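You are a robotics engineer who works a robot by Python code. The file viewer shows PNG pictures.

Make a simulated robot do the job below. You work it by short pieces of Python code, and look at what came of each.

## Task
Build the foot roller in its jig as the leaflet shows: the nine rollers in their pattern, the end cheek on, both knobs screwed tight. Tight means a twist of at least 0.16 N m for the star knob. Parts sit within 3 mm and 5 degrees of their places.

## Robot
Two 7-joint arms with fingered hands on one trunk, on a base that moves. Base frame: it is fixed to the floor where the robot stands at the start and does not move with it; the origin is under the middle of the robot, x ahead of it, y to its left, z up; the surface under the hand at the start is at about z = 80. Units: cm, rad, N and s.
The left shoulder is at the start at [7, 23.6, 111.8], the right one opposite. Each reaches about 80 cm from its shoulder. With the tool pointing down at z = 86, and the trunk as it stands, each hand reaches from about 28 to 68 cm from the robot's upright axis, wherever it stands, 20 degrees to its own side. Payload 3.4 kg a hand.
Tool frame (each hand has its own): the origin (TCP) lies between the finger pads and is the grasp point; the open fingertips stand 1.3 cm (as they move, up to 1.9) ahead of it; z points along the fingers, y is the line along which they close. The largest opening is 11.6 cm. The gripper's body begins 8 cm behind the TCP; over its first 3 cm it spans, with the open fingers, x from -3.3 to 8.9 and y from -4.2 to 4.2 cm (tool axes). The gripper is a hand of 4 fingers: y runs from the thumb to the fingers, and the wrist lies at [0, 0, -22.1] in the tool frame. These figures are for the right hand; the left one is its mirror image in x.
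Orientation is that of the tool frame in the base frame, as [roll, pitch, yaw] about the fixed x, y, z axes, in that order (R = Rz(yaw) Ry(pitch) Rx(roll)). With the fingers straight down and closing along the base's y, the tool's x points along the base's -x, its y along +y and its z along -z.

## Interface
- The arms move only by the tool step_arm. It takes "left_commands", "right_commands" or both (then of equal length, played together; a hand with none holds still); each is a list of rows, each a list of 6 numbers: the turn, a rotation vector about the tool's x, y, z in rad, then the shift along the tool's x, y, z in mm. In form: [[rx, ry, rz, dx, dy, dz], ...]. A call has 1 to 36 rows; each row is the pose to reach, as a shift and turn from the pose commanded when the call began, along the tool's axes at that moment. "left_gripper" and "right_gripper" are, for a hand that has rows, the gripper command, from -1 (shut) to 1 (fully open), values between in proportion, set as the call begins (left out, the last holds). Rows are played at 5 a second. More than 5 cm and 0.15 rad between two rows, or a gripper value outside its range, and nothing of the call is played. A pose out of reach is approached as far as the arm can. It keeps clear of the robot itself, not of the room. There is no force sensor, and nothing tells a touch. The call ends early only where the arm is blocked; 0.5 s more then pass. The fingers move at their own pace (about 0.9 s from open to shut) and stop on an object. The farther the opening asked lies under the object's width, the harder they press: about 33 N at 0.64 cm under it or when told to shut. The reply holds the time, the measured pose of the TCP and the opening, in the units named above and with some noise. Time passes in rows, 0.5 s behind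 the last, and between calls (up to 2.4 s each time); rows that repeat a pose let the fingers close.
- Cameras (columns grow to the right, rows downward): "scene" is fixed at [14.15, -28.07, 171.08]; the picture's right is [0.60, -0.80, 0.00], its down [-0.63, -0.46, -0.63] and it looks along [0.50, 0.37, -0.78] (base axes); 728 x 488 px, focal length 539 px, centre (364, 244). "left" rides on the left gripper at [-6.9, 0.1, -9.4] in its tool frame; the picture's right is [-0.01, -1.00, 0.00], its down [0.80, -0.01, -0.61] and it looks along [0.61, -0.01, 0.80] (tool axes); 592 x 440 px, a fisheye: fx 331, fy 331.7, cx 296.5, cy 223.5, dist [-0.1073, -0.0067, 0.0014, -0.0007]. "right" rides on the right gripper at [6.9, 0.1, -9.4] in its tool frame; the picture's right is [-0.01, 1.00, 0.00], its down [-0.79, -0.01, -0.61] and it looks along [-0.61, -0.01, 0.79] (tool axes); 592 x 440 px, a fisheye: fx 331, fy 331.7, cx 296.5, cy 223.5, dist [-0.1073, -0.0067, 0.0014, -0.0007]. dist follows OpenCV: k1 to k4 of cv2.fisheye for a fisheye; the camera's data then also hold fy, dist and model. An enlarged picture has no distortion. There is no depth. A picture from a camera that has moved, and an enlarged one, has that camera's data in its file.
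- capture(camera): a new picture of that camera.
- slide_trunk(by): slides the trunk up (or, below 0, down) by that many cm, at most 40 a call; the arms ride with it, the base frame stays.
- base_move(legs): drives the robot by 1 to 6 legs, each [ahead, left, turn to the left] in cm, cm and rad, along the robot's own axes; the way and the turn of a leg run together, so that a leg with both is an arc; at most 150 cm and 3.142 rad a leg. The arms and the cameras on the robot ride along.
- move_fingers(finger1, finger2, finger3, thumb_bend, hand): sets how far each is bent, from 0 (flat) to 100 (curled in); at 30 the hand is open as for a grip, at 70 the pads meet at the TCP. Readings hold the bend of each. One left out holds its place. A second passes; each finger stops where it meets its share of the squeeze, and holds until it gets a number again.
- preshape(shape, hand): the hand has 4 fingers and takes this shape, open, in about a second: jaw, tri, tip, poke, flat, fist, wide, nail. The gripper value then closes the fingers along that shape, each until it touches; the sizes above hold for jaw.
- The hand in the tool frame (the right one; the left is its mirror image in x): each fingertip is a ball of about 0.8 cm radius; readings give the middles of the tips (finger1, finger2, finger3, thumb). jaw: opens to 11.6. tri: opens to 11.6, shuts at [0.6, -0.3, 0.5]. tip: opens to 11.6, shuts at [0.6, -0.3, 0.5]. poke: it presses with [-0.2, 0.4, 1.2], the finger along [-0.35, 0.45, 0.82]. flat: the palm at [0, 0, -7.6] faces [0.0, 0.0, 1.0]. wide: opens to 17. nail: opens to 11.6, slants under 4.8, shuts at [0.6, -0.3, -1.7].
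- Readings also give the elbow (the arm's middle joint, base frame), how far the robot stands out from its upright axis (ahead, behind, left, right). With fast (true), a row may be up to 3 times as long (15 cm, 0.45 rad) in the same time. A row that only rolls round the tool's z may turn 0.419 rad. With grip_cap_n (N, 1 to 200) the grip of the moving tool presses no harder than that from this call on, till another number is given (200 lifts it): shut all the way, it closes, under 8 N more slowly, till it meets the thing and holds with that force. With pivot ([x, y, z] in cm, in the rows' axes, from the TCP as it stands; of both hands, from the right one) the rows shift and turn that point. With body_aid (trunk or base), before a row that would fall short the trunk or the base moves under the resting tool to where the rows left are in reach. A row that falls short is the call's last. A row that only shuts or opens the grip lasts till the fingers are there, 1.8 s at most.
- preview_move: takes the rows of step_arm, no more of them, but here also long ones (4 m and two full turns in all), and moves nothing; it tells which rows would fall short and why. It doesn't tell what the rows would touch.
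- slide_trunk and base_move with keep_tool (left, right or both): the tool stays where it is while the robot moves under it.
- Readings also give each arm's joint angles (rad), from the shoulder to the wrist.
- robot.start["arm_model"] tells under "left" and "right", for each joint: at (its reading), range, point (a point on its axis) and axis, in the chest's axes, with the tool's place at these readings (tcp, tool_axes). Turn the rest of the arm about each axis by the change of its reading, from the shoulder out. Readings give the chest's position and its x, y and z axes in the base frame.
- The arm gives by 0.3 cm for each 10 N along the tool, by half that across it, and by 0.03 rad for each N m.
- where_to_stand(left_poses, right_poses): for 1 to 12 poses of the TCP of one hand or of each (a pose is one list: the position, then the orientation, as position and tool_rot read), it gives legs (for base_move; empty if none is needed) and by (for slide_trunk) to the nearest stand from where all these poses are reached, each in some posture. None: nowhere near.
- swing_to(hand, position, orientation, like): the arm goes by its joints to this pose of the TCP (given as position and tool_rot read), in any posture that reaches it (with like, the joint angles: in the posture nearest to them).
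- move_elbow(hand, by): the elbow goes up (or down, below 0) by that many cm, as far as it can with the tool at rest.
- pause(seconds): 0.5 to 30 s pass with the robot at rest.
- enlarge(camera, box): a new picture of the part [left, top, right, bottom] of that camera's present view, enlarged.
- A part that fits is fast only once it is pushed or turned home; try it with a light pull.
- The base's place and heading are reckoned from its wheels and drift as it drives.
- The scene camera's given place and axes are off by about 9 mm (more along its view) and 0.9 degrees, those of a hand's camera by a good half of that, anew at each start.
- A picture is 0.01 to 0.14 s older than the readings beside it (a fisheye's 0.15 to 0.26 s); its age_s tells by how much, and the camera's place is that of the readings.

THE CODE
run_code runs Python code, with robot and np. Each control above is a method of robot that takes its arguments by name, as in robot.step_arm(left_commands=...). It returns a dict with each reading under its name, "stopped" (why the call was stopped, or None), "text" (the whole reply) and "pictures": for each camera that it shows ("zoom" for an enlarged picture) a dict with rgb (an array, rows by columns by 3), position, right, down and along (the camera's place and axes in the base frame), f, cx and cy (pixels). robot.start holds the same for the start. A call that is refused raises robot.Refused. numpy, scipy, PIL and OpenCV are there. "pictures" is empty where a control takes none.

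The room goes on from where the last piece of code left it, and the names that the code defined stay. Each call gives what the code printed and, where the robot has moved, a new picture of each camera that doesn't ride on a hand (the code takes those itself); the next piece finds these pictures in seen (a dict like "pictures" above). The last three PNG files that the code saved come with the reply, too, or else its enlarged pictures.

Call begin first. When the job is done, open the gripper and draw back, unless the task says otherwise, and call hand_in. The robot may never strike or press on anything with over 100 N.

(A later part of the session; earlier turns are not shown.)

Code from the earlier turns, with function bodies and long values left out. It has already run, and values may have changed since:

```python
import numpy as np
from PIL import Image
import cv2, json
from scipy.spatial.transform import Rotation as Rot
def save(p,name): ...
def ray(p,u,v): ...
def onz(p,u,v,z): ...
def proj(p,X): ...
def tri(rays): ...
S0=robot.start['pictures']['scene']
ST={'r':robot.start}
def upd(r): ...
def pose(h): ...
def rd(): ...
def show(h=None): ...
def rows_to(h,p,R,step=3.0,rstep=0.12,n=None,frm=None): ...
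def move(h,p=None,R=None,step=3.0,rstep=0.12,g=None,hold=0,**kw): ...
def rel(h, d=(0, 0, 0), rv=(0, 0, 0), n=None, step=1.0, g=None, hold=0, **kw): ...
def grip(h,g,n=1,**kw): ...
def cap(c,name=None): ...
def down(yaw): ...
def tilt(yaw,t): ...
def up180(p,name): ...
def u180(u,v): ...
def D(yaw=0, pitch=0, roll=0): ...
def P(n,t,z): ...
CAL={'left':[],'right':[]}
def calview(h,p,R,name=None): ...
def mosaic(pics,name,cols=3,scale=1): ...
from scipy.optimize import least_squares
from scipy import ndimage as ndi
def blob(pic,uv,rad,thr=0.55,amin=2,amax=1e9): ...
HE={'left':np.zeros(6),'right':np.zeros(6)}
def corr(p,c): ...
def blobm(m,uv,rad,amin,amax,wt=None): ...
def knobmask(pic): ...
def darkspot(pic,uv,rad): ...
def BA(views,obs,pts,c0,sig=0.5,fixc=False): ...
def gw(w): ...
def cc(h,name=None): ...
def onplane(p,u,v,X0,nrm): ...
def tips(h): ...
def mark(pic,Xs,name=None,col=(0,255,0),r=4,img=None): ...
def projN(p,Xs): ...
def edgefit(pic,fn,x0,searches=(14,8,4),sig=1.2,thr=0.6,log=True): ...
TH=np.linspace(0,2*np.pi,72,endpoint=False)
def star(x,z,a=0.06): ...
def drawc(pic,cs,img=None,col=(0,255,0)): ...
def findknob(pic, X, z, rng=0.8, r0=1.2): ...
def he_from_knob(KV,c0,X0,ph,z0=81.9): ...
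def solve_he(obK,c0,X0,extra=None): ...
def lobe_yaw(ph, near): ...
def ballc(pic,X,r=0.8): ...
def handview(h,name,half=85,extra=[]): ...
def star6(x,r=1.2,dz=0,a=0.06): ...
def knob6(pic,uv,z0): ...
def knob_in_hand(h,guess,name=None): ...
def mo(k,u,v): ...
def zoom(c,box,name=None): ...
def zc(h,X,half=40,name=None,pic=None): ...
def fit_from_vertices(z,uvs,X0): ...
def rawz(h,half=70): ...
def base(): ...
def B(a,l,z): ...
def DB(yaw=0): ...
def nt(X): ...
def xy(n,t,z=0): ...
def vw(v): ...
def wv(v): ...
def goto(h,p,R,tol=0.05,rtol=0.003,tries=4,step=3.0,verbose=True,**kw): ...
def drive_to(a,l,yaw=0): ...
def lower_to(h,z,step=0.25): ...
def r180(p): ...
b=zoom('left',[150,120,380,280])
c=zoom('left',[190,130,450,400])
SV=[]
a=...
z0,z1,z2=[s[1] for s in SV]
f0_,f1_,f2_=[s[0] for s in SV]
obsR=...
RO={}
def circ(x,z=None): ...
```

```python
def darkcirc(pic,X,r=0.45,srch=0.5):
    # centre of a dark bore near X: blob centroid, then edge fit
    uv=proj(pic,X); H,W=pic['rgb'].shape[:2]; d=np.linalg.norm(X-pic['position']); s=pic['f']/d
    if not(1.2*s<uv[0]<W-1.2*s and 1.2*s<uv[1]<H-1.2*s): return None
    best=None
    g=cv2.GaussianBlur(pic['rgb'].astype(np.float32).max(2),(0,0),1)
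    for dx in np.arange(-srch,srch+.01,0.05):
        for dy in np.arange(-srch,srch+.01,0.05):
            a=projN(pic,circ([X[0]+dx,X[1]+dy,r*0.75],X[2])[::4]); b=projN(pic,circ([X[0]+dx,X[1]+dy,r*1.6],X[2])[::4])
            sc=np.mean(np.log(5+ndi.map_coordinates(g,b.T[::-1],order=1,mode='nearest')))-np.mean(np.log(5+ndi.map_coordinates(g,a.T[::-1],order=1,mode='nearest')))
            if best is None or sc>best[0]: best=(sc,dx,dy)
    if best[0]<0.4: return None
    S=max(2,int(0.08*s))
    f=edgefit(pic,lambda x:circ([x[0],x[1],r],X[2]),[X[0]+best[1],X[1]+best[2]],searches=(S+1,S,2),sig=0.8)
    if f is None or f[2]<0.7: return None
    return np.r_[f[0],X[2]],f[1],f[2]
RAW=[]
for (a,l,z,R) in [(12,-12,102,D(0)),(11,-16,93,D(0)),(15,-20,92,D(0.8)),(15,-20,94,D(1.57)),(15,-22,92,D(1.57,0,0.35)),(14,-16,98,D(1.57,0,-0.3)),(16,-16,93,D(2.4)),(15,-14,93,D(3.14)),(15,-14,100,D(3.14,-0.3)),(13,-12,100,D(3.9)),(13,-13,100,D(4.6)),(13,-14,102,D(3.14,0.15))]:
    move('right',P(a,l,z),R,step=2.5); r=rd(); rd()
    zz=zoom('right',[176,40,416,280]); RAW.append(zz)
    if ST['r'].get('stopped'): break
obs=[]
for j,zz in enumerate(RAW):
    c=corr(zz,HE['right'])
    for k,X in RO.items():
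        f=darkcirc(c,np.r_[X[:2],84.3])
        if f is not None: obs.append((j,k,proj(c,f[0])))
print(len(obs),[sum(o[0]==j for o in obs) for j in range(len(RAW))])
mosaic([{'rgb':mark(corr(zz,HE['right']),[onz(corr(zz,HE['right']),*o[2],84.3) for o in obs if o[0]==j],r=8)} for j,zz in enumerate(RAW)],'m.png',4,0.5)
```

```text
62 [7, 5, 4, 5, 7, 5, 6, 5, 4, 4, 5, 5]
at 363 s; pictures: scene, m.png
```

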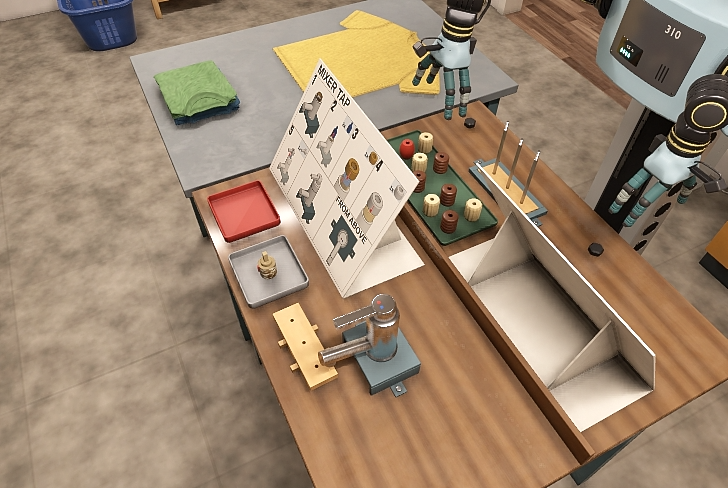

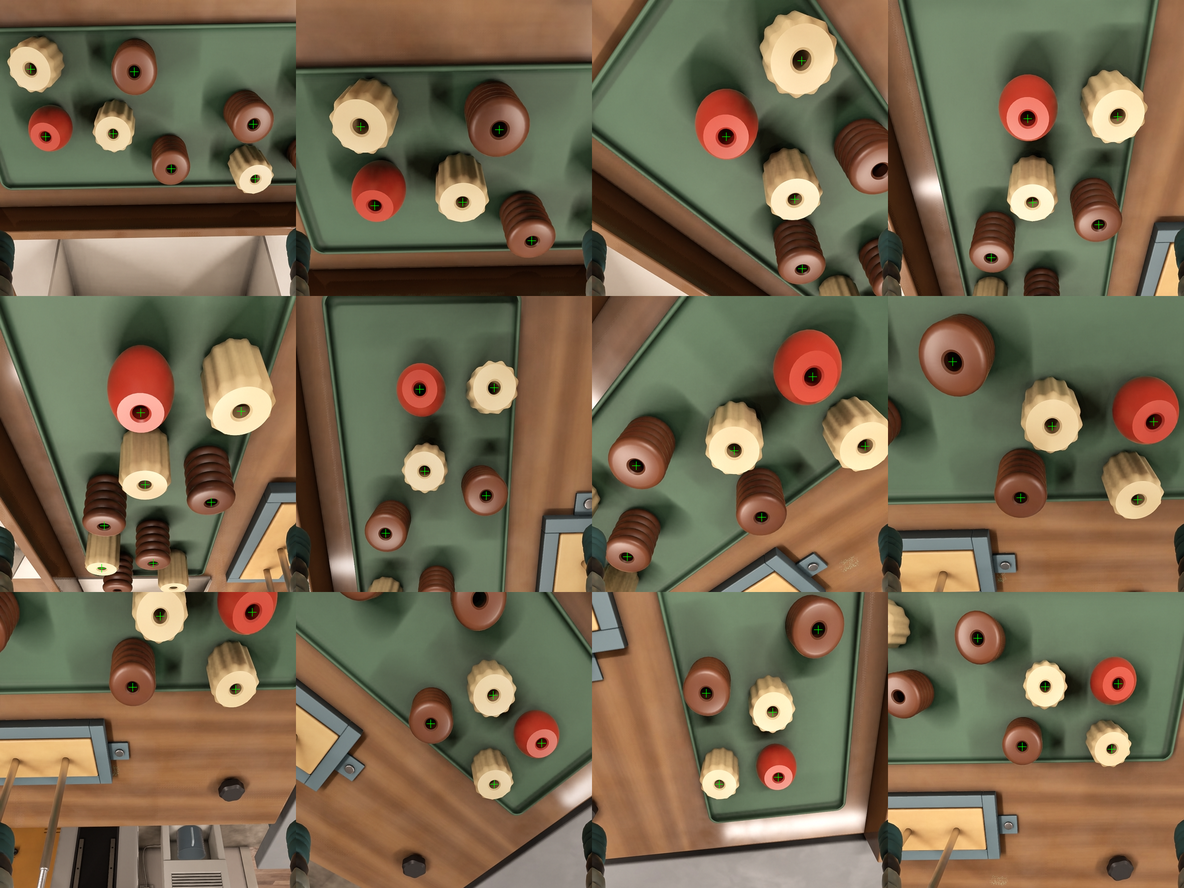

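```python
def BA2(views,obs,pts,c0,sig=0.4,sp=0.04,sr=0.0015,fixc=False,fscale=False):
    keys=sorted({o[1] for o in obs},key=str); nk=len(keys); nv=len(views)
    def res(x):
        c=c0 if fixc else x[:6]; V=x[7+3*nk:].reshape(nv,6); out=[]
        cams=[corr(corr(v,c),V[j]) for j,v in enumerate(views)]
        if fscale:
            for cm in cams: cm['f']=cm['f']*(1+x[6])
        for j,k,uv in obs:
            i=keys.index(k); out+=list((proj(cams[j],x[7+3*i:10+3*i])-uv)/sig)
        return np.r_[out,(V/np.r_[[sr]*3,[sp]*3]).ravel(),x[:3]/0.01,x[3:6]/0.5,x[6]/0.02]
    s=least_squares(res,np.r_[c0,0,np.concatenate([pts[k] for k in keys]),np.zeros(6*nv)],loss='soft_l1',x_scale='jac')
    e=s.fun[:2*len(obs)].reshape(-1,2)*sig; V=s.x[7+3*nk:].reshape(nv,6)
    sd=np.sqrt(np.diag(np.linalg.inv(s.jac.T@s.jac)))
    print('c',np.round(s.x[:7],4).tolist(),'\nsd',sd[:10].round(4).tolist(),'\nrms px',np.sqrt((e**2).mean()).round(2),'view rot',V[:,:3].std(0).round(4).tolist(),'view pos',V[:,3:].std(0).round(3).tolist())
    return s.x[:6],{k:s.x[7+3*i:10+3*i] for i,k in enumerate(keys)},e,V
ob2=[o for o in obs if sum(p[1]==o[1] for p in obs)>=2]
print(np.round(HE['right'],4).tolist())
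c,p2,e,V=BA2(RAW,ob2,RO,HE['right'],fscale=True)
c,p2,e,V=BA2(RAW,ob2,RO,HE['right'])
for k in p2: print(k,nt(p2[k]))
print(np.round(V[:,3:].T,2))
```

```text
[0.0039, 0.0094, 0.0046, -0.1601, 0.4196, -0.3166]
c [-0.0028, 0.0069, 0.0081, -0.1406, 0.3075, -0.3644, 0.0022] 
sd [0.0016, 0.0035, 0.0039, 0.0642, 0.0791, 0.1237, 0.0032, 0.0267, 0.0257, 0.1042] 
rms px 0.09 view rot [0.0007, 0.0007, 0.0004] view pos [0.038, 0.027, 0.039]
c [-0.0029, 0.0069, 0.0079, -0.1412, 0.3115, -0.3356, -0.0] 
sd [0.0016, 0.0035, 0.0039, 0.0642, 0.0792, 0.1168, 0.02, 0.0266, 0.0255, 0.1046] 
rms px 0.09 view rot [0.0007, 0.0007, 0.0004] view pos [0.038, 0.027, 0.04]
b1 [ 10.44 -12.89  84.62]
b2 [18.72 -9.79 84.62]
b3 [14.65 -2.94 84.64]
c1 [ 10.12 -20.8   84.62]
c2 [ 15.29 -14.91  84.62]
c3 [19.9  -1.79 84.64]
r [ 15.44 -20.77  84.61]
[[-0.01  0.05 -0.09  0.01 -0.01  0.03 -0.07 -0.01  0.01 -0.    0.03  0.01]
 [ 0.    0.01 -0.02  0.03  0.01 -0.03 -0.08  0.02 -0.01  0.   -0.    0.02]
 [-0.02 -0.03 -0.02  0.01  0.    0.01  0.11 -0.01 -0.02  0.06 -0.03  0.05]]
at 363 s; pictures: none, as the robot has not moved
```

```python
HE['right']=c.copy()
for k in p2: RO[k]=p2[k].copy()
for k in ['b4','c4']: RO[k][2]=84.62
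move('right',P(8,-12,104),D(3.14),step=2.5)
TV=[]
for (a,l,z,R) in [(8,-2,102,D(3.14,-0.3)),(0,-12,102,D(1.57,0,0.2)),(-3,-3,103,D(0.3,0.1))]:
    move('right',P(a,l,z),R,step=2.5); rd(); rd(); show('right')
    pic=cc('right'); TV.append([corr(zc('right',P(0,y,95.5),55,pic=pic),HE['right']) for y in (5.5,0,-5.5)])
mosaic(sum(TV,[]),'m.png',3,0.7)
```

```text
right [ 90.77   3.26 102.01] [-3.141, 0.303, 2.757] w 11.63 q [1.819, 0.042, -1.665, 0.867, -1.098, 1.868, -0.703] elb [113.62, 16.03, 119.83]
base [136.41, -16.67, 2.755] chest [136.06, -16.83, 113.28] t 367.4
right [102.04   9.92 101.92] [-3.141, 0.201, 1.19] w 11.63 q [2.079, 0.829, -1.82, 1.96, -1.115, 1.389, 1.073] elb [128.76, 31.53, 122.85]
base [136.41, -16.67, 2.755] chest [136.19, -16.79, 113.46] t 371.8
right [101.06   0.34 102.85] [-3.111, 0.094, -0.073] w 11.63 q [2.29, 0.382, -1.909, 1.901, -1.045, 1.332, 2.616] elb [122.67, 22.53, 129.67]
base [136.41, -16.67, 2.755] chest [136.06, -17.02, 113.18] t 375.6
at 376 s; pictures: scene, m.png
```

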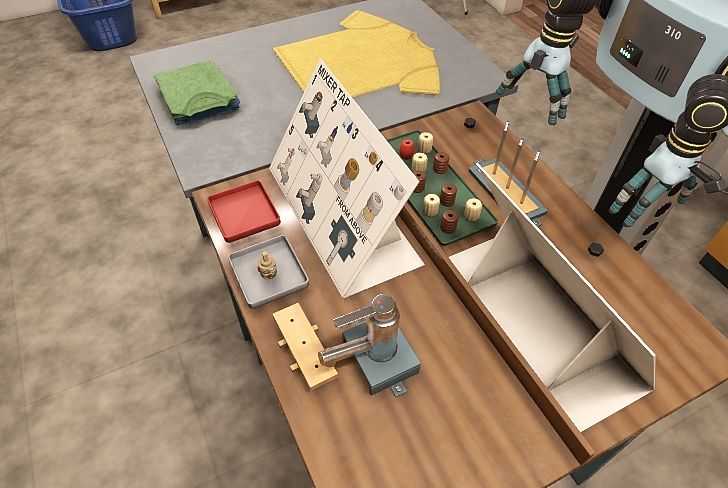

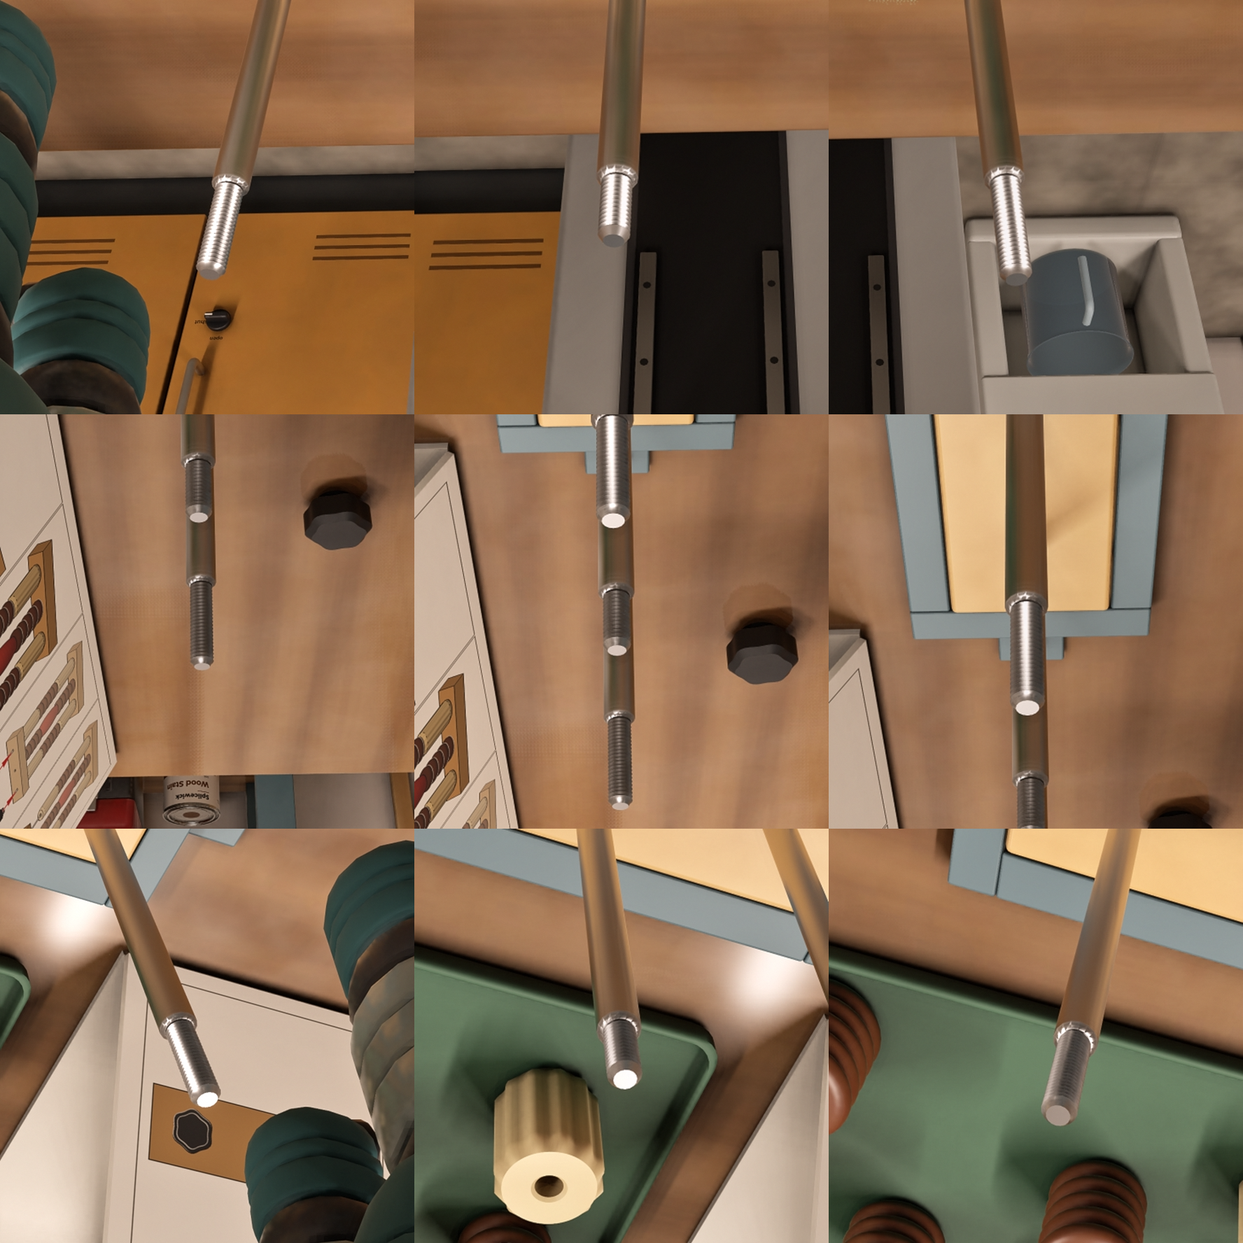

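```python
def mm(i,j,u,v): return (TV[i][j],u/0.7-592*j,v/0.7-592*i)
cl={'L':[(0,0,209,273),(1,0,201,666),(2,0,207,1099)],'M':[(0,1,613,240),(1,1,617,649),(2,1,624,1079)],'R':[(0,2,1017,279),(1,2,1027,708),(2,2,1058,1115)]}
ROD={}
for k,l in cl.items():
    X,e=tri([ray(*mm(*a)) for a in l]); 
    for it in range(2):
        rs=[]
        for a in l:
            pic,u,v=mm(*a); Y=onz(pic,u,v,X[2]); f=edgefit(pic,lambda x:circ(x,X[2]),[Y[0],Y[1],0.19],searches=(3,2),sig=0.8)
            rs.append(ray(pic,*proj(pic,[f[0][0],f[0][1],X[2]]))); 
            if it: print('   ',nt(f[0][:2]),f[0][2].round(3),np.round(f[1:],2))
        X,e=tri(rs)
    ROD[k]=X; print(k,nt(X),np.round(e,3))
def wid(i,j,u1,v1,u2,v2,X):
    pic,a,b=mm(i,j,u1,v1); _,c_,d_=mm(i,j,u2,v2); nr=X-pic['position']; nr[2]=0; nr/=np.linalg.norm(nr)
    A=onplane(pic,a,b,X,nr);B_=onplane(pic,c_,d_,X,nr); return np.linalg.norm(A-B_).round(2),((A[2]+B_[2])/2).round(2)
print('rod M dia,z',wid(0,1,598,172,639,174,ROD['M']),'thread',wid(0,1,601,210,632,211,ROD['M']),'rod R',wid(1,2,1006,600,1047,600,ROD['R']),'thread',wid(1,2,1011,690,1044,690,ROD['R']))
f1_,f2_=[corr(s[0],np.zeros(6)) for s in SV[1:]]
for n,l in dict(baseR=[(f2_,1443-1184,233),(f1_,1014-592,177)],baseM=[(f2_,1400-1184,238),(f1_,1004-592,219)],baseL=[(f2_,1361-1184,243),(f1_,997-592,254)]).items():
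    X,e=tri([ray(*o) for o in l]); print(n,nt(X),np.round(e,2))
```

```text
[0.04 5.65 0.  ] 0.2 [0.21 0.93]
    [0.14 5.62 0.  ] 0.197 [0.12 0.99]
    [0.05 5.69 0.  ] 0.202 [0.07 1.  ]
L [ 0.08  5.66 97.11] [0.03 0.05 0.04]
    [0.05 0.25 0.  ] 0.197 [0.1  0.97]
    [0.13 0.24 0.  ] 0.2 [0.14 1.  ]
    [0.06 0.25 0.  ] 0.202 [0.16 1.  ]
M [ 0.09  0.25 96.21] [0.03 0.04 0.03]
    [ 0.06 -5.17  0.  ] 0.198 [0.05 0.99]
    [ 0.14 -5.17  0.  ] 0.201 [0.04 1.  ]
    [ 0.06 -5.17  0.  ] 0.199 [0.11 1.  ]
R [ 0.1  -5.17 97.12] [0.03 0.04 0.03]
rod M dia,z (np.float64(0.78), np.float64(94.62)) thread (np.float64(0.57), np.float64(95.54)) rod R (np.float64(0.76), np.float64(94.53)) thread (np.float64(0.57), np.float64(96.71))
baseR [-0.05 -5.2  81.38] [0. 0.]
baseM [ 0.17  0.16 81.59] [0.05 0.05]
baseL [-0.32  6.   81.04] [0.08 0.08]
at 376 s; pictures: none, as the robot has not moved
```

```python
move('right',P(8,-14,103),D(1.0),step=2.5)
move('right',P(13,-28,90),D(1.57,0,0.55),step=2.5,g=gw(11.6)); rd(); rd(); show('right')
pic=cc('right')
A=[corr(zc('right',RO[k]-[0,0,2],55,pic=pic),HE['right']) for k in ['r','c1']]
A.append(corr(zc('right',RO['b1']-[0,0,2],40,pic=pic),HE['right']))
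mosaic(A,'a.png',3,0.75)
# camera mount in the tool frame
def mount(h,n=4):
    ps=[];Rs=[]
    for i in range(n):
        rd(); c=cap(h); p,R=pose(h); M=np.array([c['right'],c['down'],c['along']]).T
        ps.append(R.inv().apply(c['position']-p)); Rs.append((R.inv()*Rot.from_matrix(M)).as_quat())
    return np.mean(ps,0),Rot.from_quat(Rs).mean(),np.std(ps,0)
MT={h:mount(h) for h in ['left','right']}
for h in MT: print(h,MT[h][0],MT[h][1].as_matrix().T.round(4).tolist(),MT[h][2])
def toolcam(h,pic):
    q=dict(pic); q['position']=MT[h][0].copy(); q['right'],q['down'],q['along']=MT[h][1].as_matrix().T
    return corr(q,HE[h])
tc=toolcam('right',cap('right'))
for uv in [(235,157),(204,181),(120,228),(150,360),(352,157),(388,174),(470,208),(452,358)]:
    print(uv,onplane(tc,*uv,np.array([1.9,0,0]),np.array([1.,0,0])))
```

```text
right [95.61 29.4  89.94] [-3.136, 0.548, 1.184] w 11.63 q [1.618, 0.949, -1.792, 1.225, -0.932, 1.286, 0.14] elb [129.89, 33.58, 113.81]
base [136.41, -16.67, 2.755] chest [136.09, -16.83, 113.39] t 381.8
left [-6.74 -0.01 -9.42] [[-0.0071, -1.0, -0.0007], [0.7952, -0.0052, -0.6063], [0.6063, -0.0049, 0.7953]] [0. 0. 0.]
right [ 7.17 -0.02 -9.66] [[-0.0075, 1.0, -0.0001], [-0.7946, -0.006, -0.6071], [-0.6071, -0.0045, 0.7946]] [0. 0. 0.]
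(235, 157) [ 1.9  -2.36  0.74]
(204, 181) [ 1.9  -3.16 -0.96]
(120, 228) [ 1.9  -5.36 -3.42]
(150, 360) [ 1.9  -2.98 -7.53]
(352, 157) [1.9  1.92 0.6 ]
(388, 174) [ 1.9   2.98 -0.65]
(470, 208) [ 1.9   5.36 -2.64]
(452, 358) [ 1.9   2.8  -7.61]
at 386 s; pictures: scene, a.png
```

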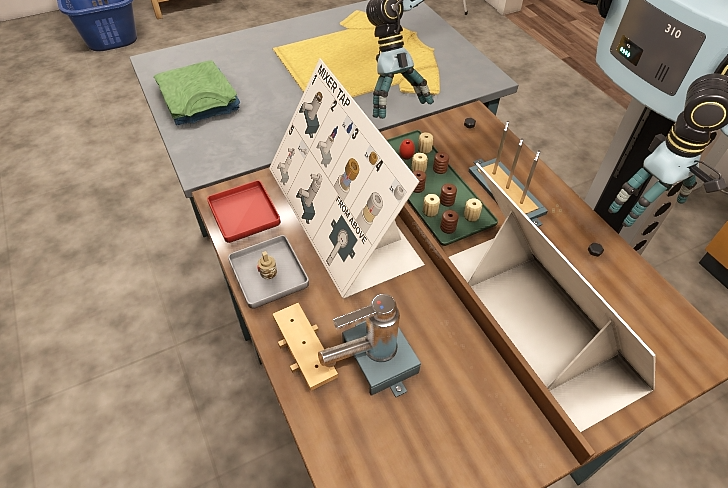

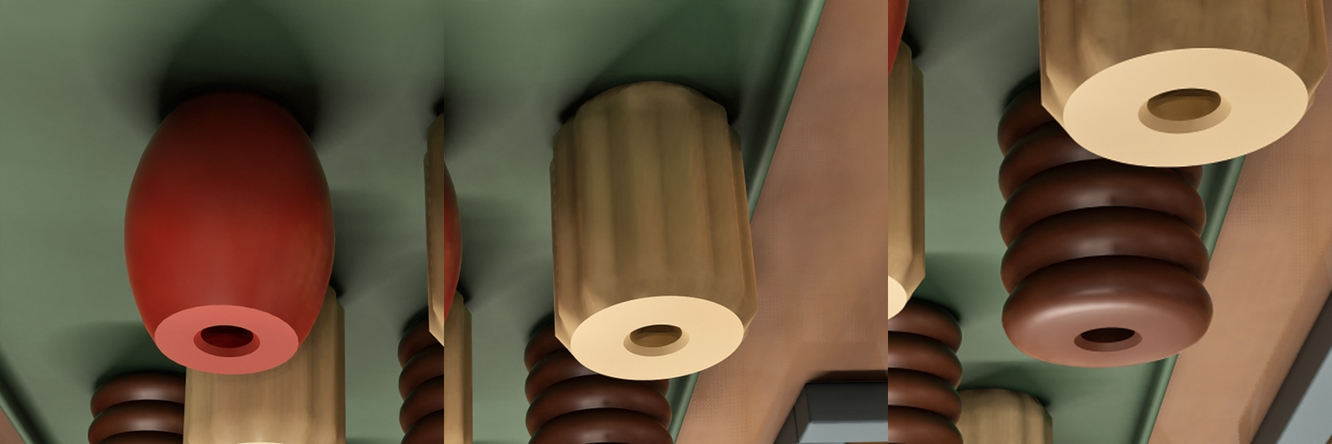

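```python
for pic_,pp,RR in CAL['right']:
    M=np.array([pic_['right'],pic_['down'],pic_['along']]).T
    print(RR.inv().apply(pic_['position']-pp),np.round(((RR.inv()*Rot.from_matrix(M))*MT['right'][1].inv()).as_rotvec(),4).tolist())
def wid2(pic,u1,v1,u2,v2,X):
    nr=X-pic['position']; nr[2]=0; nr/=np.linalg.norm(nr)
    A_=onplane(pic,u1,v1,X,nr);B_=onplane(pic,u2,v2,X,nr); return float(np.linalg.norm(A_-B_).round(2)),float(((A_[2]+B_[2])/2).round(2))
k=1/0.75
print('red',wid2(A[0],125*k,235*k,334*k,235*k,RO['r']),wid2(A[0],154*k,342*k,299*k,340*k,RO['r']),wid2(A[0],194*k,341*k,260*k,341*k,RO['r']))
print('cream',wid2(A[1],(555-444)*k,335*k,(757-444)*k,305*k,RO['c1']),wid2(A[1],(570-444)*k,345*k,(744-444)*k,332*k,RO['c1']),wid2(A[1],(555-444)*k,140*k,(738-444)*k,120*k,RO['c1']))
print('brown',wid2(A[2],(1002-888)*k,325*k,(1213-888)*k,310*k,RO['b1']),wid2(A[2],(1000-888)*k,272*k,(1210-888)*k,258*k,RO['b1']))
for i in range(5):
    r=rel('right',[0,0,0.3 if i%2==0 else -0.3]); rd(); c=cap('right'); p,R=pose('right'); print(R.inv().apply(c['position']-p),p,c['position'])
```

```text
[ 7.04  0.27 -9.38] [-0.0008, 0.0014, 0.0016]
[ 6.86 -0.09 -9.35] [0.0009, -0.0015, 0.0015]
[ 6.78 -0.01 -9.33] [0.0006, -0.0022, 0.0023]
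[ 6.84 -0.06 -9.39] [0.0002, 0.0013, 0.0052]
[ 6.91  0.11 -9.44] [-0.0001, 0.0016, -0.0005]
[ 6.91 -0.02 -9.35] [-0.0015, 0.0016, 0.0001]
[ 6.88 -0.08 -9.41] [0.0014, 0.0013, -0.0001]
[ 6.88  0.13 -9.32] [-0.0009, -0.0012, 0.0011]
[ 6.79  0.03 -9.32] [-0.0002, 0.0025, -0.001]
red (3.8, 82.53) (2.54, 84.71) (1.16, 84.71)
cream (3.62, 84.3) (3.07, 84.67) (3.49, 80.15)
brown (3.61, 84.34) (3.63, 83.36)
[ 6.91  0.13 -9.22] [95.63 29.68 90.23] [99.83 39.52 94.5 ]
[ 6.99  0.01 -9.46] [95.68 29.53 89.93] [99.83 39.6  94.36]
[ 7.11  0.19 -9.45] [95.49 29.51 90.14] [99.84 39.6  94.5 ]
[ 6.96  0.09 -9.42] [95.66 29.62 89.88] [99.87 39.62 94.29]
[ 7.03  0.25 -9.33] [95.64 29.69 90.24] [100.    39.64  94.54]
at 392 s; pictures: scene
```

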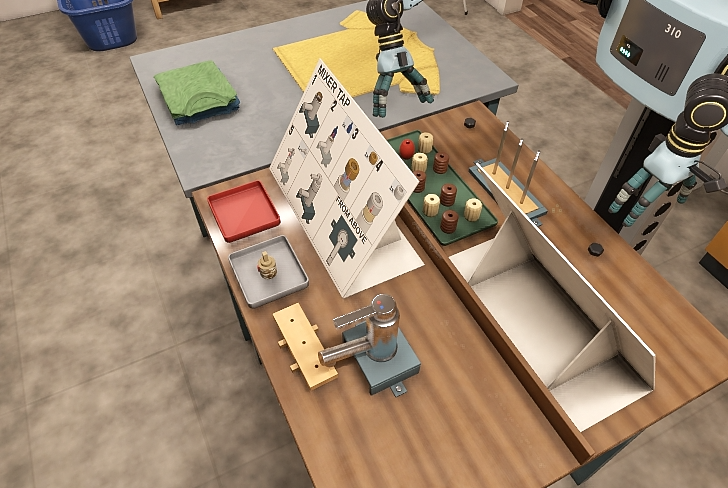

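```python
MT['right']=(np.array([6.91,0.08,-9.38]),MT['right'][1],0); MT['left']=(np.array([-6.91,0.08,-9.38]),MT['left'][1],0)
def cpose(h,pic=None):
    c=pic or cap(h); M=Rot.from_matrix(np.array([c['right'],c['down'],c['along']],float).T)
    R=M*MT[h][1].inv(); return np.array(c['position'])-R.apply(MT[h][0]),R
def mv(h,p,R,step=2.0,rstep=0.12,hold=2,g=None,**kw):
    rows=rows_to(h,p,R,step,rstep,frm=cpose(h))
    if len(rows)+hold>36:
        move(h,p,R,step,rstep,g=g); return mv(h,p,R,step,rstep,hold,None,**kw)
    a={h+'_commands':rows+[rows[-1]]*hold}
    if g is not None: a[h+'_gripper']=g
    return upd(robot.step_arm(**a,**kw))
def perr(h,p,R):
    pp,RR=cpose(h); return vw(pp-p),vw((RR*R.inv()).as_rotvec())
def go(h,p,R,tol=0.07,rtol=0.008,tries=3,step=2.0,v=True,**kw):
    for i in range(tries):
        r=mv(h,p,R,step=step,**kw); kw.pop('g',None)
        e,er=perr(h,p,R)
        if r.get('stopped') or (np.linalg.norm(e)<tol and np.linalg.norm(er)<rtol): break
    if v: print(' go',h,i+1,e,np.round(er,3).tolist())
    return r
def finger_pts(w):
    poly=np.array([[w,0.45],[w+0.9,-0.85],[5.4+0.35*(w-2.3),-3.0],[2.9,-7.6]]); rad=[0.82,0.9,1.2,1.1]; out=[]
    for i in range(3):
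        for s in np.linspace(0,1,7):
            y,z=poly[i]*(1-s)+poly[i+1]*s; r=rad[i]*(1-s)+rad[i+1]*s
            out+=[[sx*1.9,sy*y,z,r] for sx in(1,-1) for sy in(1,-1)]
    return np.array(out)
def clear(k,yaw,ztcp,left,w=2.45):
    F=finger_pts(w); X=D(yaw).apply(F[:,:3])+np.r_[RO[k][:2],ztcp]; m=9
    for j in left:
        if j==k: continue
        dh=np.maximum(np.linalg.norm(X[:,:2]-RO[j][:2],axis=1)-1.85,0); dz=np.maximum(X[:,2]-84.7,0)
        m=min(m,(np.hypot(dh,dz)-F[:,3]).min())
    return m
LEFT=list(RO.keys())
order=['c1','b1','c2','r','b2','b3','c3','b4','c4']; rem=list(order)
for k in order:
    zt=83.0 if k=='r' else 84.1
    print(k,[(round(y,1),round(clear(k,y,zt,rem),1).item()) for y in np.arange(0,3.1,0.4).tolist()]); rem.remove(k)
move('right',P(10,-14,104),D(1.57),step=2.5); rd(); p1=cc('right')
move('right',P(6,-6,112),D(1.0,0,0.35),step=2.5); rd(); p2_=cc('right')
mosaic([p1,p2_],'a.png',2)
```

```text
c1 [(0.0, 1.1), (0.4, 0.4), (0.8, -0.8), (1.2, -0.9), (1.6, -0.1), (2.0, -0.9), (2.4, -0.7), (2.8, 0.5)]
b1 [(0.0, 0.3), (0.4, -0.8), (0.8, -0.9), (1.2, -0.2), (1.6, -0.9), (2.0, -0.7), (2.4, 0.4), (2.8, 1.3)]
c2 [(0.0, -0.4), (0.4, -0.5), (0.8, -0.3), (1.2, 0.8), (1.6, 0.4), (2.0, -0.4), (2.4, -0.4), (2.8, -0.5)]
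r [(0.0, 2.9), (0.4, 3.5), (0.8, 5.3), (1.2, 7.0), (1.6, 6.1), (2.0, 4.2), (2.4, 2.9), (2.8, 3.3)]
b2 [(0.0, 0.9), (0.4, 1.0), (0.8, 0.9), (1.2, 1.1), (1.6, 2.3), (2.0, 2.2), (2.4, 1.1), (2.8, 1.1)]
b3 [(0.0, 0.2), (0.4, 0.8), (0.8, -0.1), (1.2, -0.9), (1.6, -0.5), (2.0, -0.6), (2.4, -0.9), (2.8, -0.1)]
c3 [(0.0, -0.1), (0.4, -0.2), (0.8, -0.4), (1.2, 0.5), (1.6, 1.7), (2.0, 1.4), (2.4, 0.2), (2.8, -0.5)]
b4 [(0.0, 2.6), (0.4, 1.9), (0.8, 0.6), (1.2, 0.0), (1.6, 0.6), (2.0, 0.1), (2.4, 0.4), (2.8, 1.6)]
Traceback (most recent call last):
  File "code51", line 40, in <module>
    print(k,[(round(y,1),round(clear(k,y,zt,rem),1).item()) for y in np.arange(0,3.1,0.4).tolist()]); rem.remove(k)
                         ^^^^^^^^^^^^^^^^^^^^^^^^^^^^^^^
AttributeError: 'int' object has no attribute 'item'
at 392 s; pictures: none, as the robot has not moved
```

```python
move('right',P(10,-14,104),D(1.57),step=2.5); move('right',P(12,-10,106),D(1.57,0,0.4),step=2.5); rd(); p1=cc('right')
move('right',P(-2,-6,112),D(0.8,0,0.3),step=2.5); rd(); p2_=cc('right')
mosaic([p1,p2_],'a.png',2)
```

```text
at 399 s; pictures: scene, a.png
```

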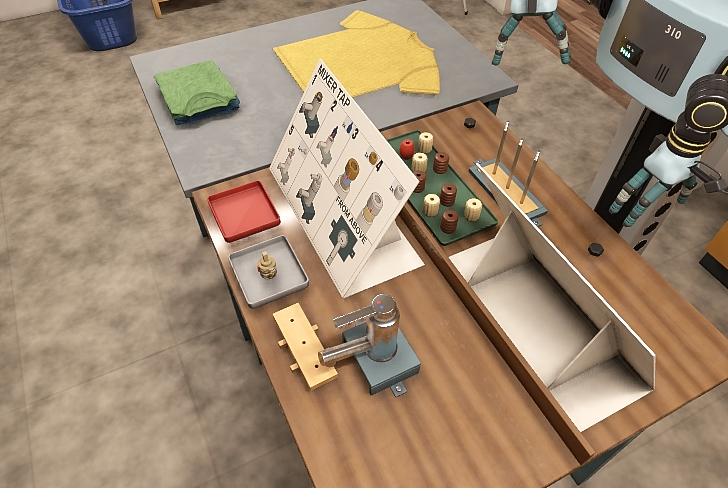

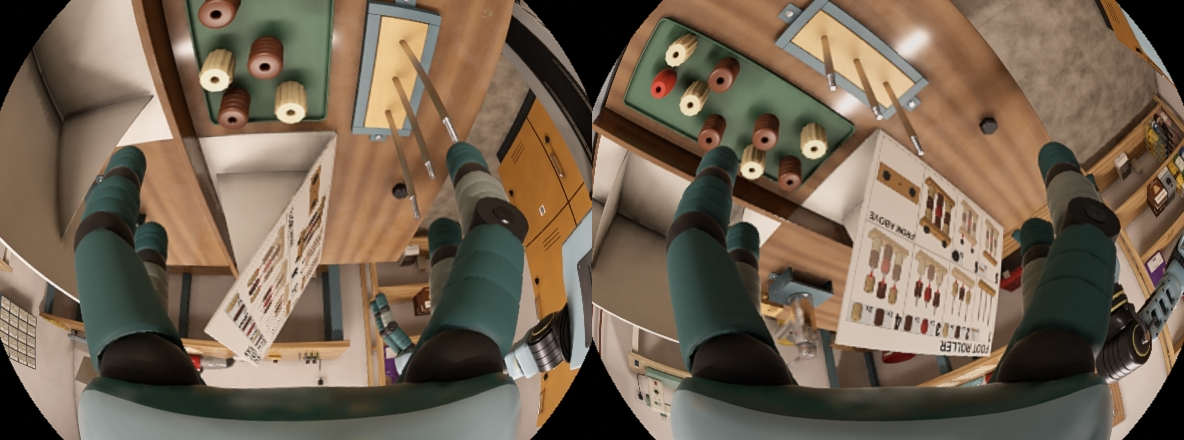

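```python
for n,l in dict(top=[(p1,205,330),(p2_,836-592,345)],bot=[(p1,336,131),(p2_,878-592,128)],b4=[(p1,232,117),(p2_,790-592,181)],c4=[(p1,289,110),(p2_,813-592,149)]).items():
    X,e=tri([ray(*o) for o in l]); print(n,nt(X),np.round(e,2))
    if n in RO: RO[n][:2]=X[:2]
ZB=84.62
def hover(k,yaw,w=3.3):
    R=D(yaw); p,_=pose('right')
    if p[2]<100: mv('right',np.r_[p[:2],101],None)
    mv('right',np.r_[RO[k][:2],101],R,step=3,g=gw(w))
    go('right',np.r_[RO[k][:2],88],R,step=2.5,tries=1)
    return see(k)
def see(k,name='a.png'):
    z=corr(zc('right',RO[k],75),HE['right']); f=darkcirc(z,np.r_[RO[k][:2],ZB])
    if f is None: print('NOT FOUND'); save(z,name); return None
    print(k,'at',nt(f[0]),'moved',vw(f[0]-RO[k]),np.round(f[1:],2)); RO[k]=f[0].copy()
    Image.fromarray(drawc(z,[circ([*f[0][:2],0.45],ZB)])).save(name); return z
z=hover('c1',0.0); show('right')
```

```text
top [ 21.35  11.28 106.47] [0.22 0.22]
bot [ 6.25 10.83 80.3 ] [0.1 0.1]
b4 [19.01  4.31 84.19] [0.11 0.11]
c4 [12.48  3.49 84.43] [0.13 0.13]
 go right 1 [ 0.09 -0.48  0.08] [0.001, -0.002, 0.0]
c1 at [  9.99 -20.85  84.62] moved [-0.13 -0.05 -0.  ] [0.01 1.  ]
right [95.72 22.05 88.05] [-3.142, 0.002, -0.38] w 3.22 q [1.937, 0.654, -2.182, 1.553, -1.257, 1.208, 2.314] elb [123.7, 29.5, 119.91]
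base [136.41, -16.67, 2.755] chest [136.14, -16.74, 113.32] t 402.9
at 403 s; pictures: scene, a.png
```

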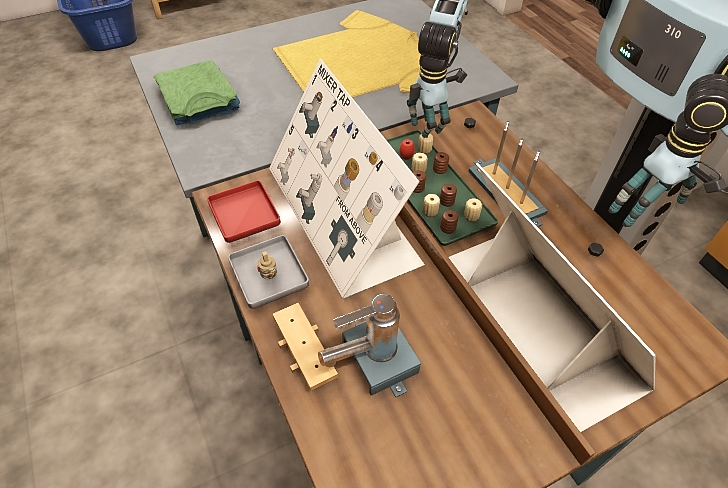

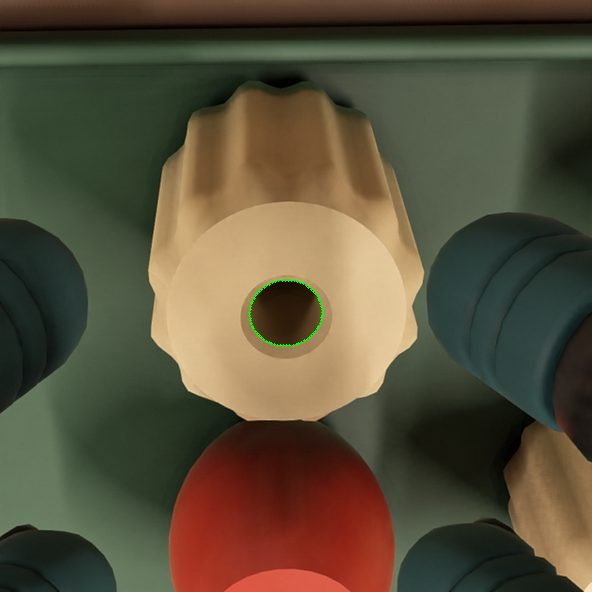

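```python
def grab(k,yaw,zt=84.1,cap_n=8):
    R=D(yaw)
    go('right',np.r_[RO[k][:2],86.6],R,step=1.0)
    z=see(k,'a.png')
    if z is None: return False
    e,_=perr('right',np.r_[RO[k][:2],86.6],R)
    if np.linalg.norm(e[:2])>0.3: print('off',e); return False
    go('right',np.r_[RO[k][:2],zt],R,step=0.8,tries=2,tol=0.12)
    r=grip('right',-1,n=6,grip_cap_n=cap_n)
    print(r['right_grip_width'],r['right_bend'],r['right_fingertips']); return True
def circ3(x,r,dz=0):
    L=np.c_[r*np.cos(TH),r*np.sin(TH),np.full(len(TH),dz)]; return x[:3]+Rot.from_rotvec([x[3],x[4],0]).apply(L)
grab('c1',0.0)
z=corr(zc('right',cpose('right')[0]+[0,0,0.2],85),HE['right']); save(z,'b.png')
```

```text
go right 3 [ 0.07 -0.06  0.08] [0.006, 0.008, -0.001]
c1 at [ 10.12 -20.95  84.62] moved [ 0.13 -0.09  0.  ] [0.49 1.  ]
 go right 2 [-0.14 -0.01 -0.05] [-0.004, 0.0, -0.001]
1.34 [67.0, 68.0, 68.0, 66.0] [[1.93, 1.3, 0.21], [-1.94, 1.19, 0.41], [-1.91, -1.19, 0.32], [1.86, -1.22, 0.35]]
at 410 s; pictures: scene, a.png, b.png
```

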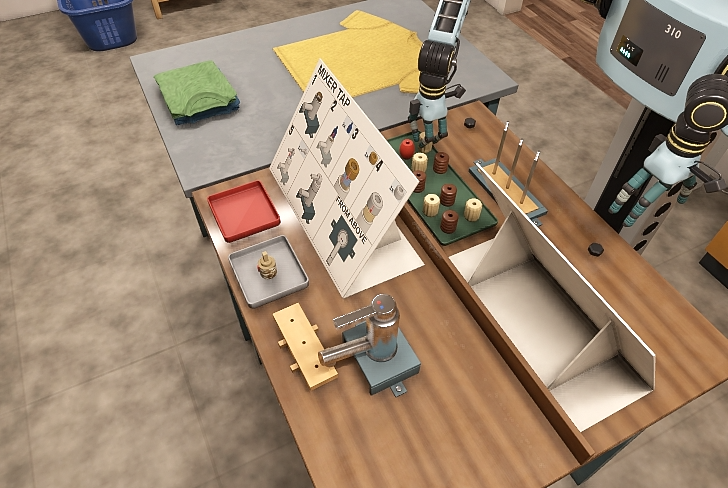

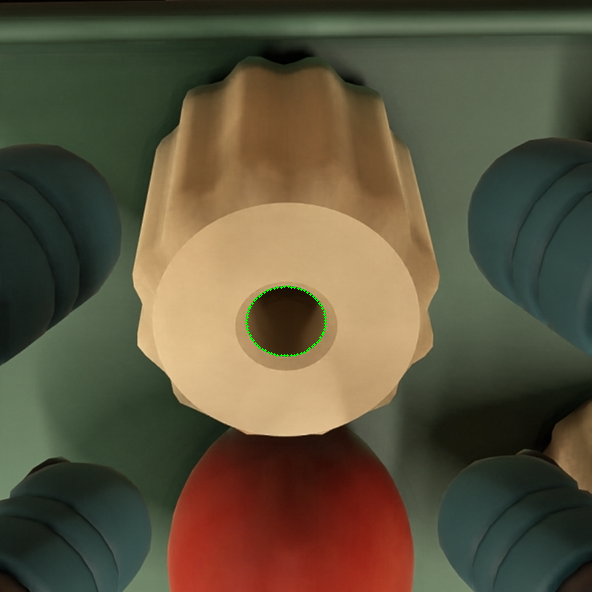

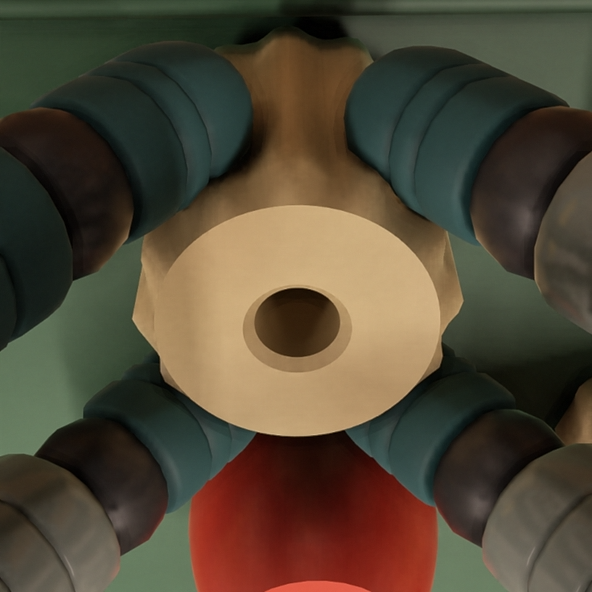

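```python
r=rel('right',[0,0,1.5],step=0.5); r=rel('right',[0,0,6],step=1.5,hold=1)
BOX=[211,140,381,310]
def tz(h='right',box=BOX):   # enlarged picture with the camera placed in the tool frame
    return toolcam(h,zoom(h,box))
def multi_edgefit(pic,fns,x0,searches=(6,3,2),sig=1.0,thr=0.4):
    im=cv2.GaussianBlur(np.log(pic['rgb'].astype(np.float32)+15)*60,(0,0),sig); x=np.array(x0,float)
    for S in searches:
        E=[];N=[];OK=[]
        for fn in fns:
            uv=projN(pic,fn(x)); tg=np.roll(uv,-1,0)-np.roll(uv,1,0); tg/=np.linalg.norm(tg,axis=1)[:,None]; nr=np.c_[tg[:,1],-tg[:,0]]
            s=np.arange(-S-1,S+1.01,0.25); Q=uv[:,None,:]+s[None,:,None]*nr[:,None,:]
            v=np.stack([ndi.map_coordinates(im[...,c],[Q[...,1],Q[...,0]],order=1,mode='nearest') for c in range(3)],-1)
            g=np.linalg.norm(v[:,4:]-v[:,:-4],axis=2); ss=s[2:-2]
            k=(g*np.exp(-0.5*(ss/S)**2)).argmax(1); gm=g[np.arange(len(k)),k]
            OK.append((gm>thr)&(k>0)&(k<len(ss)-1)); E.append(uv+ss[k][:,None]*nr); N.append(nr)
        E=np.vstack(E);N=np.vstack(N);ok=np.concatenate(OK)
        f=lambda y:((projN(pic,np.vstack([fn(y) for fn in fns]))-E)*N).sum(1)[ok]
        sol=least_squares(f,x,loss='cauchy',f_scale=max(0.5,S/5)); x=sol.x
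    return x,float(np.median(np.abs(sol.fun))),float((np.abs(sol.fun)<1.0).sum()/len(E))
z=tz()
# tool frame: z points down, so the bore lies at +dz under the top face
X=onplane(z,297,322,np.array([0,0,-0.6]),np.array([0,0,1.]))
def findbore(z,zt,rng=0.5):
    g=cv2.GaussianBlur(z['rgb'].astype(np.float32).max(2),(0,0),1); best=None
    for dx in np.arange(-rng,rng+.01,0.03):
        for dy in np.arange(-rng,rng+.01,0.03):
            a=projN(z,circ([dx,dy,0.40],zt)[::3]); b=projN(z,circ([dx,dy,0.50],zt)[::3])
            sc=np.mean(np.log(5+ndi.map_coordinates(g,b.T[::-1],order=1,mode='nearest')))-np.mean(np.log(5+ndi.map_coordinates(g,a.T[::-1],order=1,mode='nearest')))
            if best is None or sc>best[0]: best=(sc,dx,dy)
    return edgefit(z,lambda x:circ3(np.r_[x,0,0],0.45),[best[1],best[2],zt],searches=(4,3,2),sig=0.8)
fb=findbore(z,-0.5); print(fb)
x0=np.r_[fb[0]-[0,0,0.13],0,0,1.53,0.58,0.13]
f=multi_edgefit(z,[lambda x:circ3(x,x[5]),lambda x:circ3(x,x[6]),lambda x:circ3(x,0.45,x[7])],x0,searches=(10,5,3,2)); print(np.round(f[0],3).tolist(),f[1:])
x=f[0]; Image.fromarray(drawc(z,[circ3(x,x[5]),circ3(x,x[6]),circ3(x,0.45,x[7])])).save('a.png')
print(ST['r']['right_fingertips'])
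```

```text
(array([ 0.14, -0.02, -0.78]), 0.03363041984579813, 1.0)
[0.135, -0.026, -0.888, -0.022, -0.006, 1.492, 0.57, 0.119] (0.10973813796968747, 0.9259259259259259)
[[1.93, 1.3, 0.21], [-1.87, 1.21, 0.35], [-1.86, -1.18, 0.35], [1.86, -1.22, 0.35]]
at 413 s; pictures: scene, a.png
```

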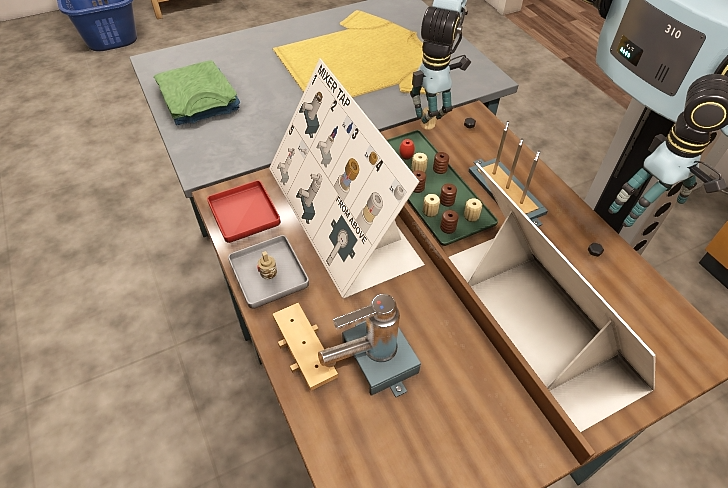

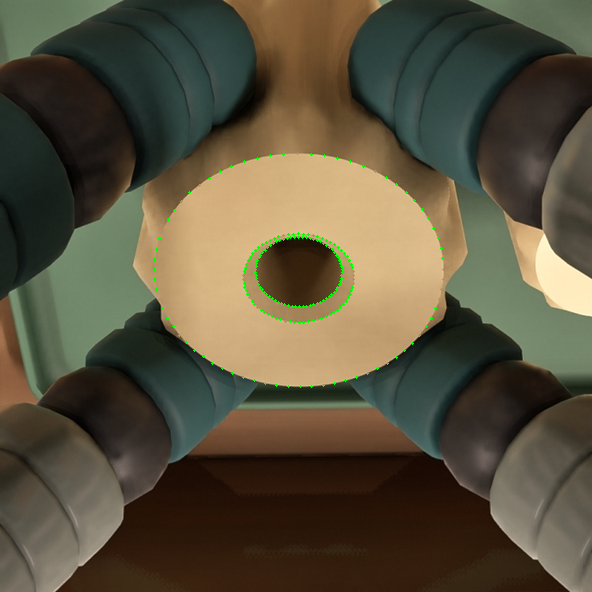

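```python
# true radii of the cream top face from the calibration views
for j in (1,2,3,6):
    c_=corr(RAW[j],HE['right']); X=p2['c2']; fb=darkcirc(c_,X)
    f=multi_edgefit(c_,[lambda x:circ([x[0],x[1],x[2]],84.74),lambda x:circ([x[0],x[1],x[3]],84.74),lambda x:circ([x[0],x[1],x[4]],84.62)],[*fb[0][:2],1.5,0.57,0.45],searches=(3,2,2),sig=0.7); print(np.round(f[0][2:],3).tolist(),np.round(f[1:],2))
RTOP={'c':1.52,'r':1.27,'b':None}
def inhand(kind,zt=-0.55,name='a.png'):
    z=tz(); fb=findbore(z,zt); x0=np.r_[fb[0]-[0,0,0.12],0,0]
    # slide along the camera ray to the expected scale
    o=z['position']; x0[:3]=o+(x0[:3]-o)*(0.457/0.45)
    fns=[lambda x:circ3(x,0.58),lambda x:circ3(x,0.457,0.12)]
    if RTOP[kind]: fns.append(lambda x:circ3(x,RTOP[kind]))
    f=multi_edgefit(z,fns,x0,searches=(8,4,3,2)); x=f[0]
    print('in hand',np.round(x,3).tolist(),np.round(f[1:],2))
    if name: Image.fromarray(drawc(z,[fn(x) for fn in fns])).save(name)
    return x
IH=inhand('c')
HR=4.3
def target(ih,rod,zbot,yaw=1.57):
    T=Rot.from_rotvec([ih[3],ih[4],0]); R=D(yaw)*T.inv(); bot=ih[:3]+T.apply([0,0,HR])
    return np.r_[ROD[rod][:2],zbot]-R.apply(bot),R
p,_=cpose('right'); mv('right',np.r_[p[:2],104],None)
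p,R=target(IH,'L',99.5); mv('right',p,R,step=2.5)
r=move('left',P(-11,17,96),D(2.3),step=2.5); rd(); show()
go('right',*target(IH,'L',97.7),step=1.0)
def views(X,name='m.png',hl=45,hs=20):
    zl=corr(zc('left',X,hl),HE['left']); zr=corr(zoom('right',[196,20,396,220]),HE['right'])
    u,v=SCP(X); zs=zoom('scene',[u-hs*1.49,v-hs,u+hs*1.49,v+hs])
    mosaic([r180(zl),zr,zs],name,3,0.7); return zl,zr,zs
def SCP(X):
    w=nt(X); n,t=93.2-w[0],45.7-w[1]; c,s=np.cos(-0.472),np.sin(-0.472)
    return proj(S0,[n*c-t*s,n*s+t*c,w[2]])
V=views(ROD['L']+[0,0,1.0])
```

```text
[1.515, 0.485, 0.444] [0.15 0.8 ]
[1.526, 0.554, 0.448] [0.24 0.87]
[1.521, 0.469, 0.448] [0.23 0.84]
[1.532, 0.457, 0.452] [0.26 0.86]
in hand [0.012, -0.025, -0.724, -0.022, -0.006] [0.03 0.94]
left [100.97 -21.35  96.04] [3.139, -0.001, 1.915] w 11.55 q [2.032, 1.075, -1.82, 2.449, -1.311, 1.506, 2.07] elb [99.4, -51.76, 119.59]
right [ 95.28  -6.22 102.96] [-3.117, -0.004, 1.183] w 1.37 q [2.056, 0.093, -1.73, 1.477, -1.107, 1.515, 1.332] elb [116.03, 16.49, 125.69]
base [136.41, -16.67, 2.755] chest [136.16, -16.8, 113.1] t 422.4
 go right 3 [-0.16 -0.05  0.06] [-0.001, -0.001, 0.003]
at 426 s; pictures: scene, a.png, m.png
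```

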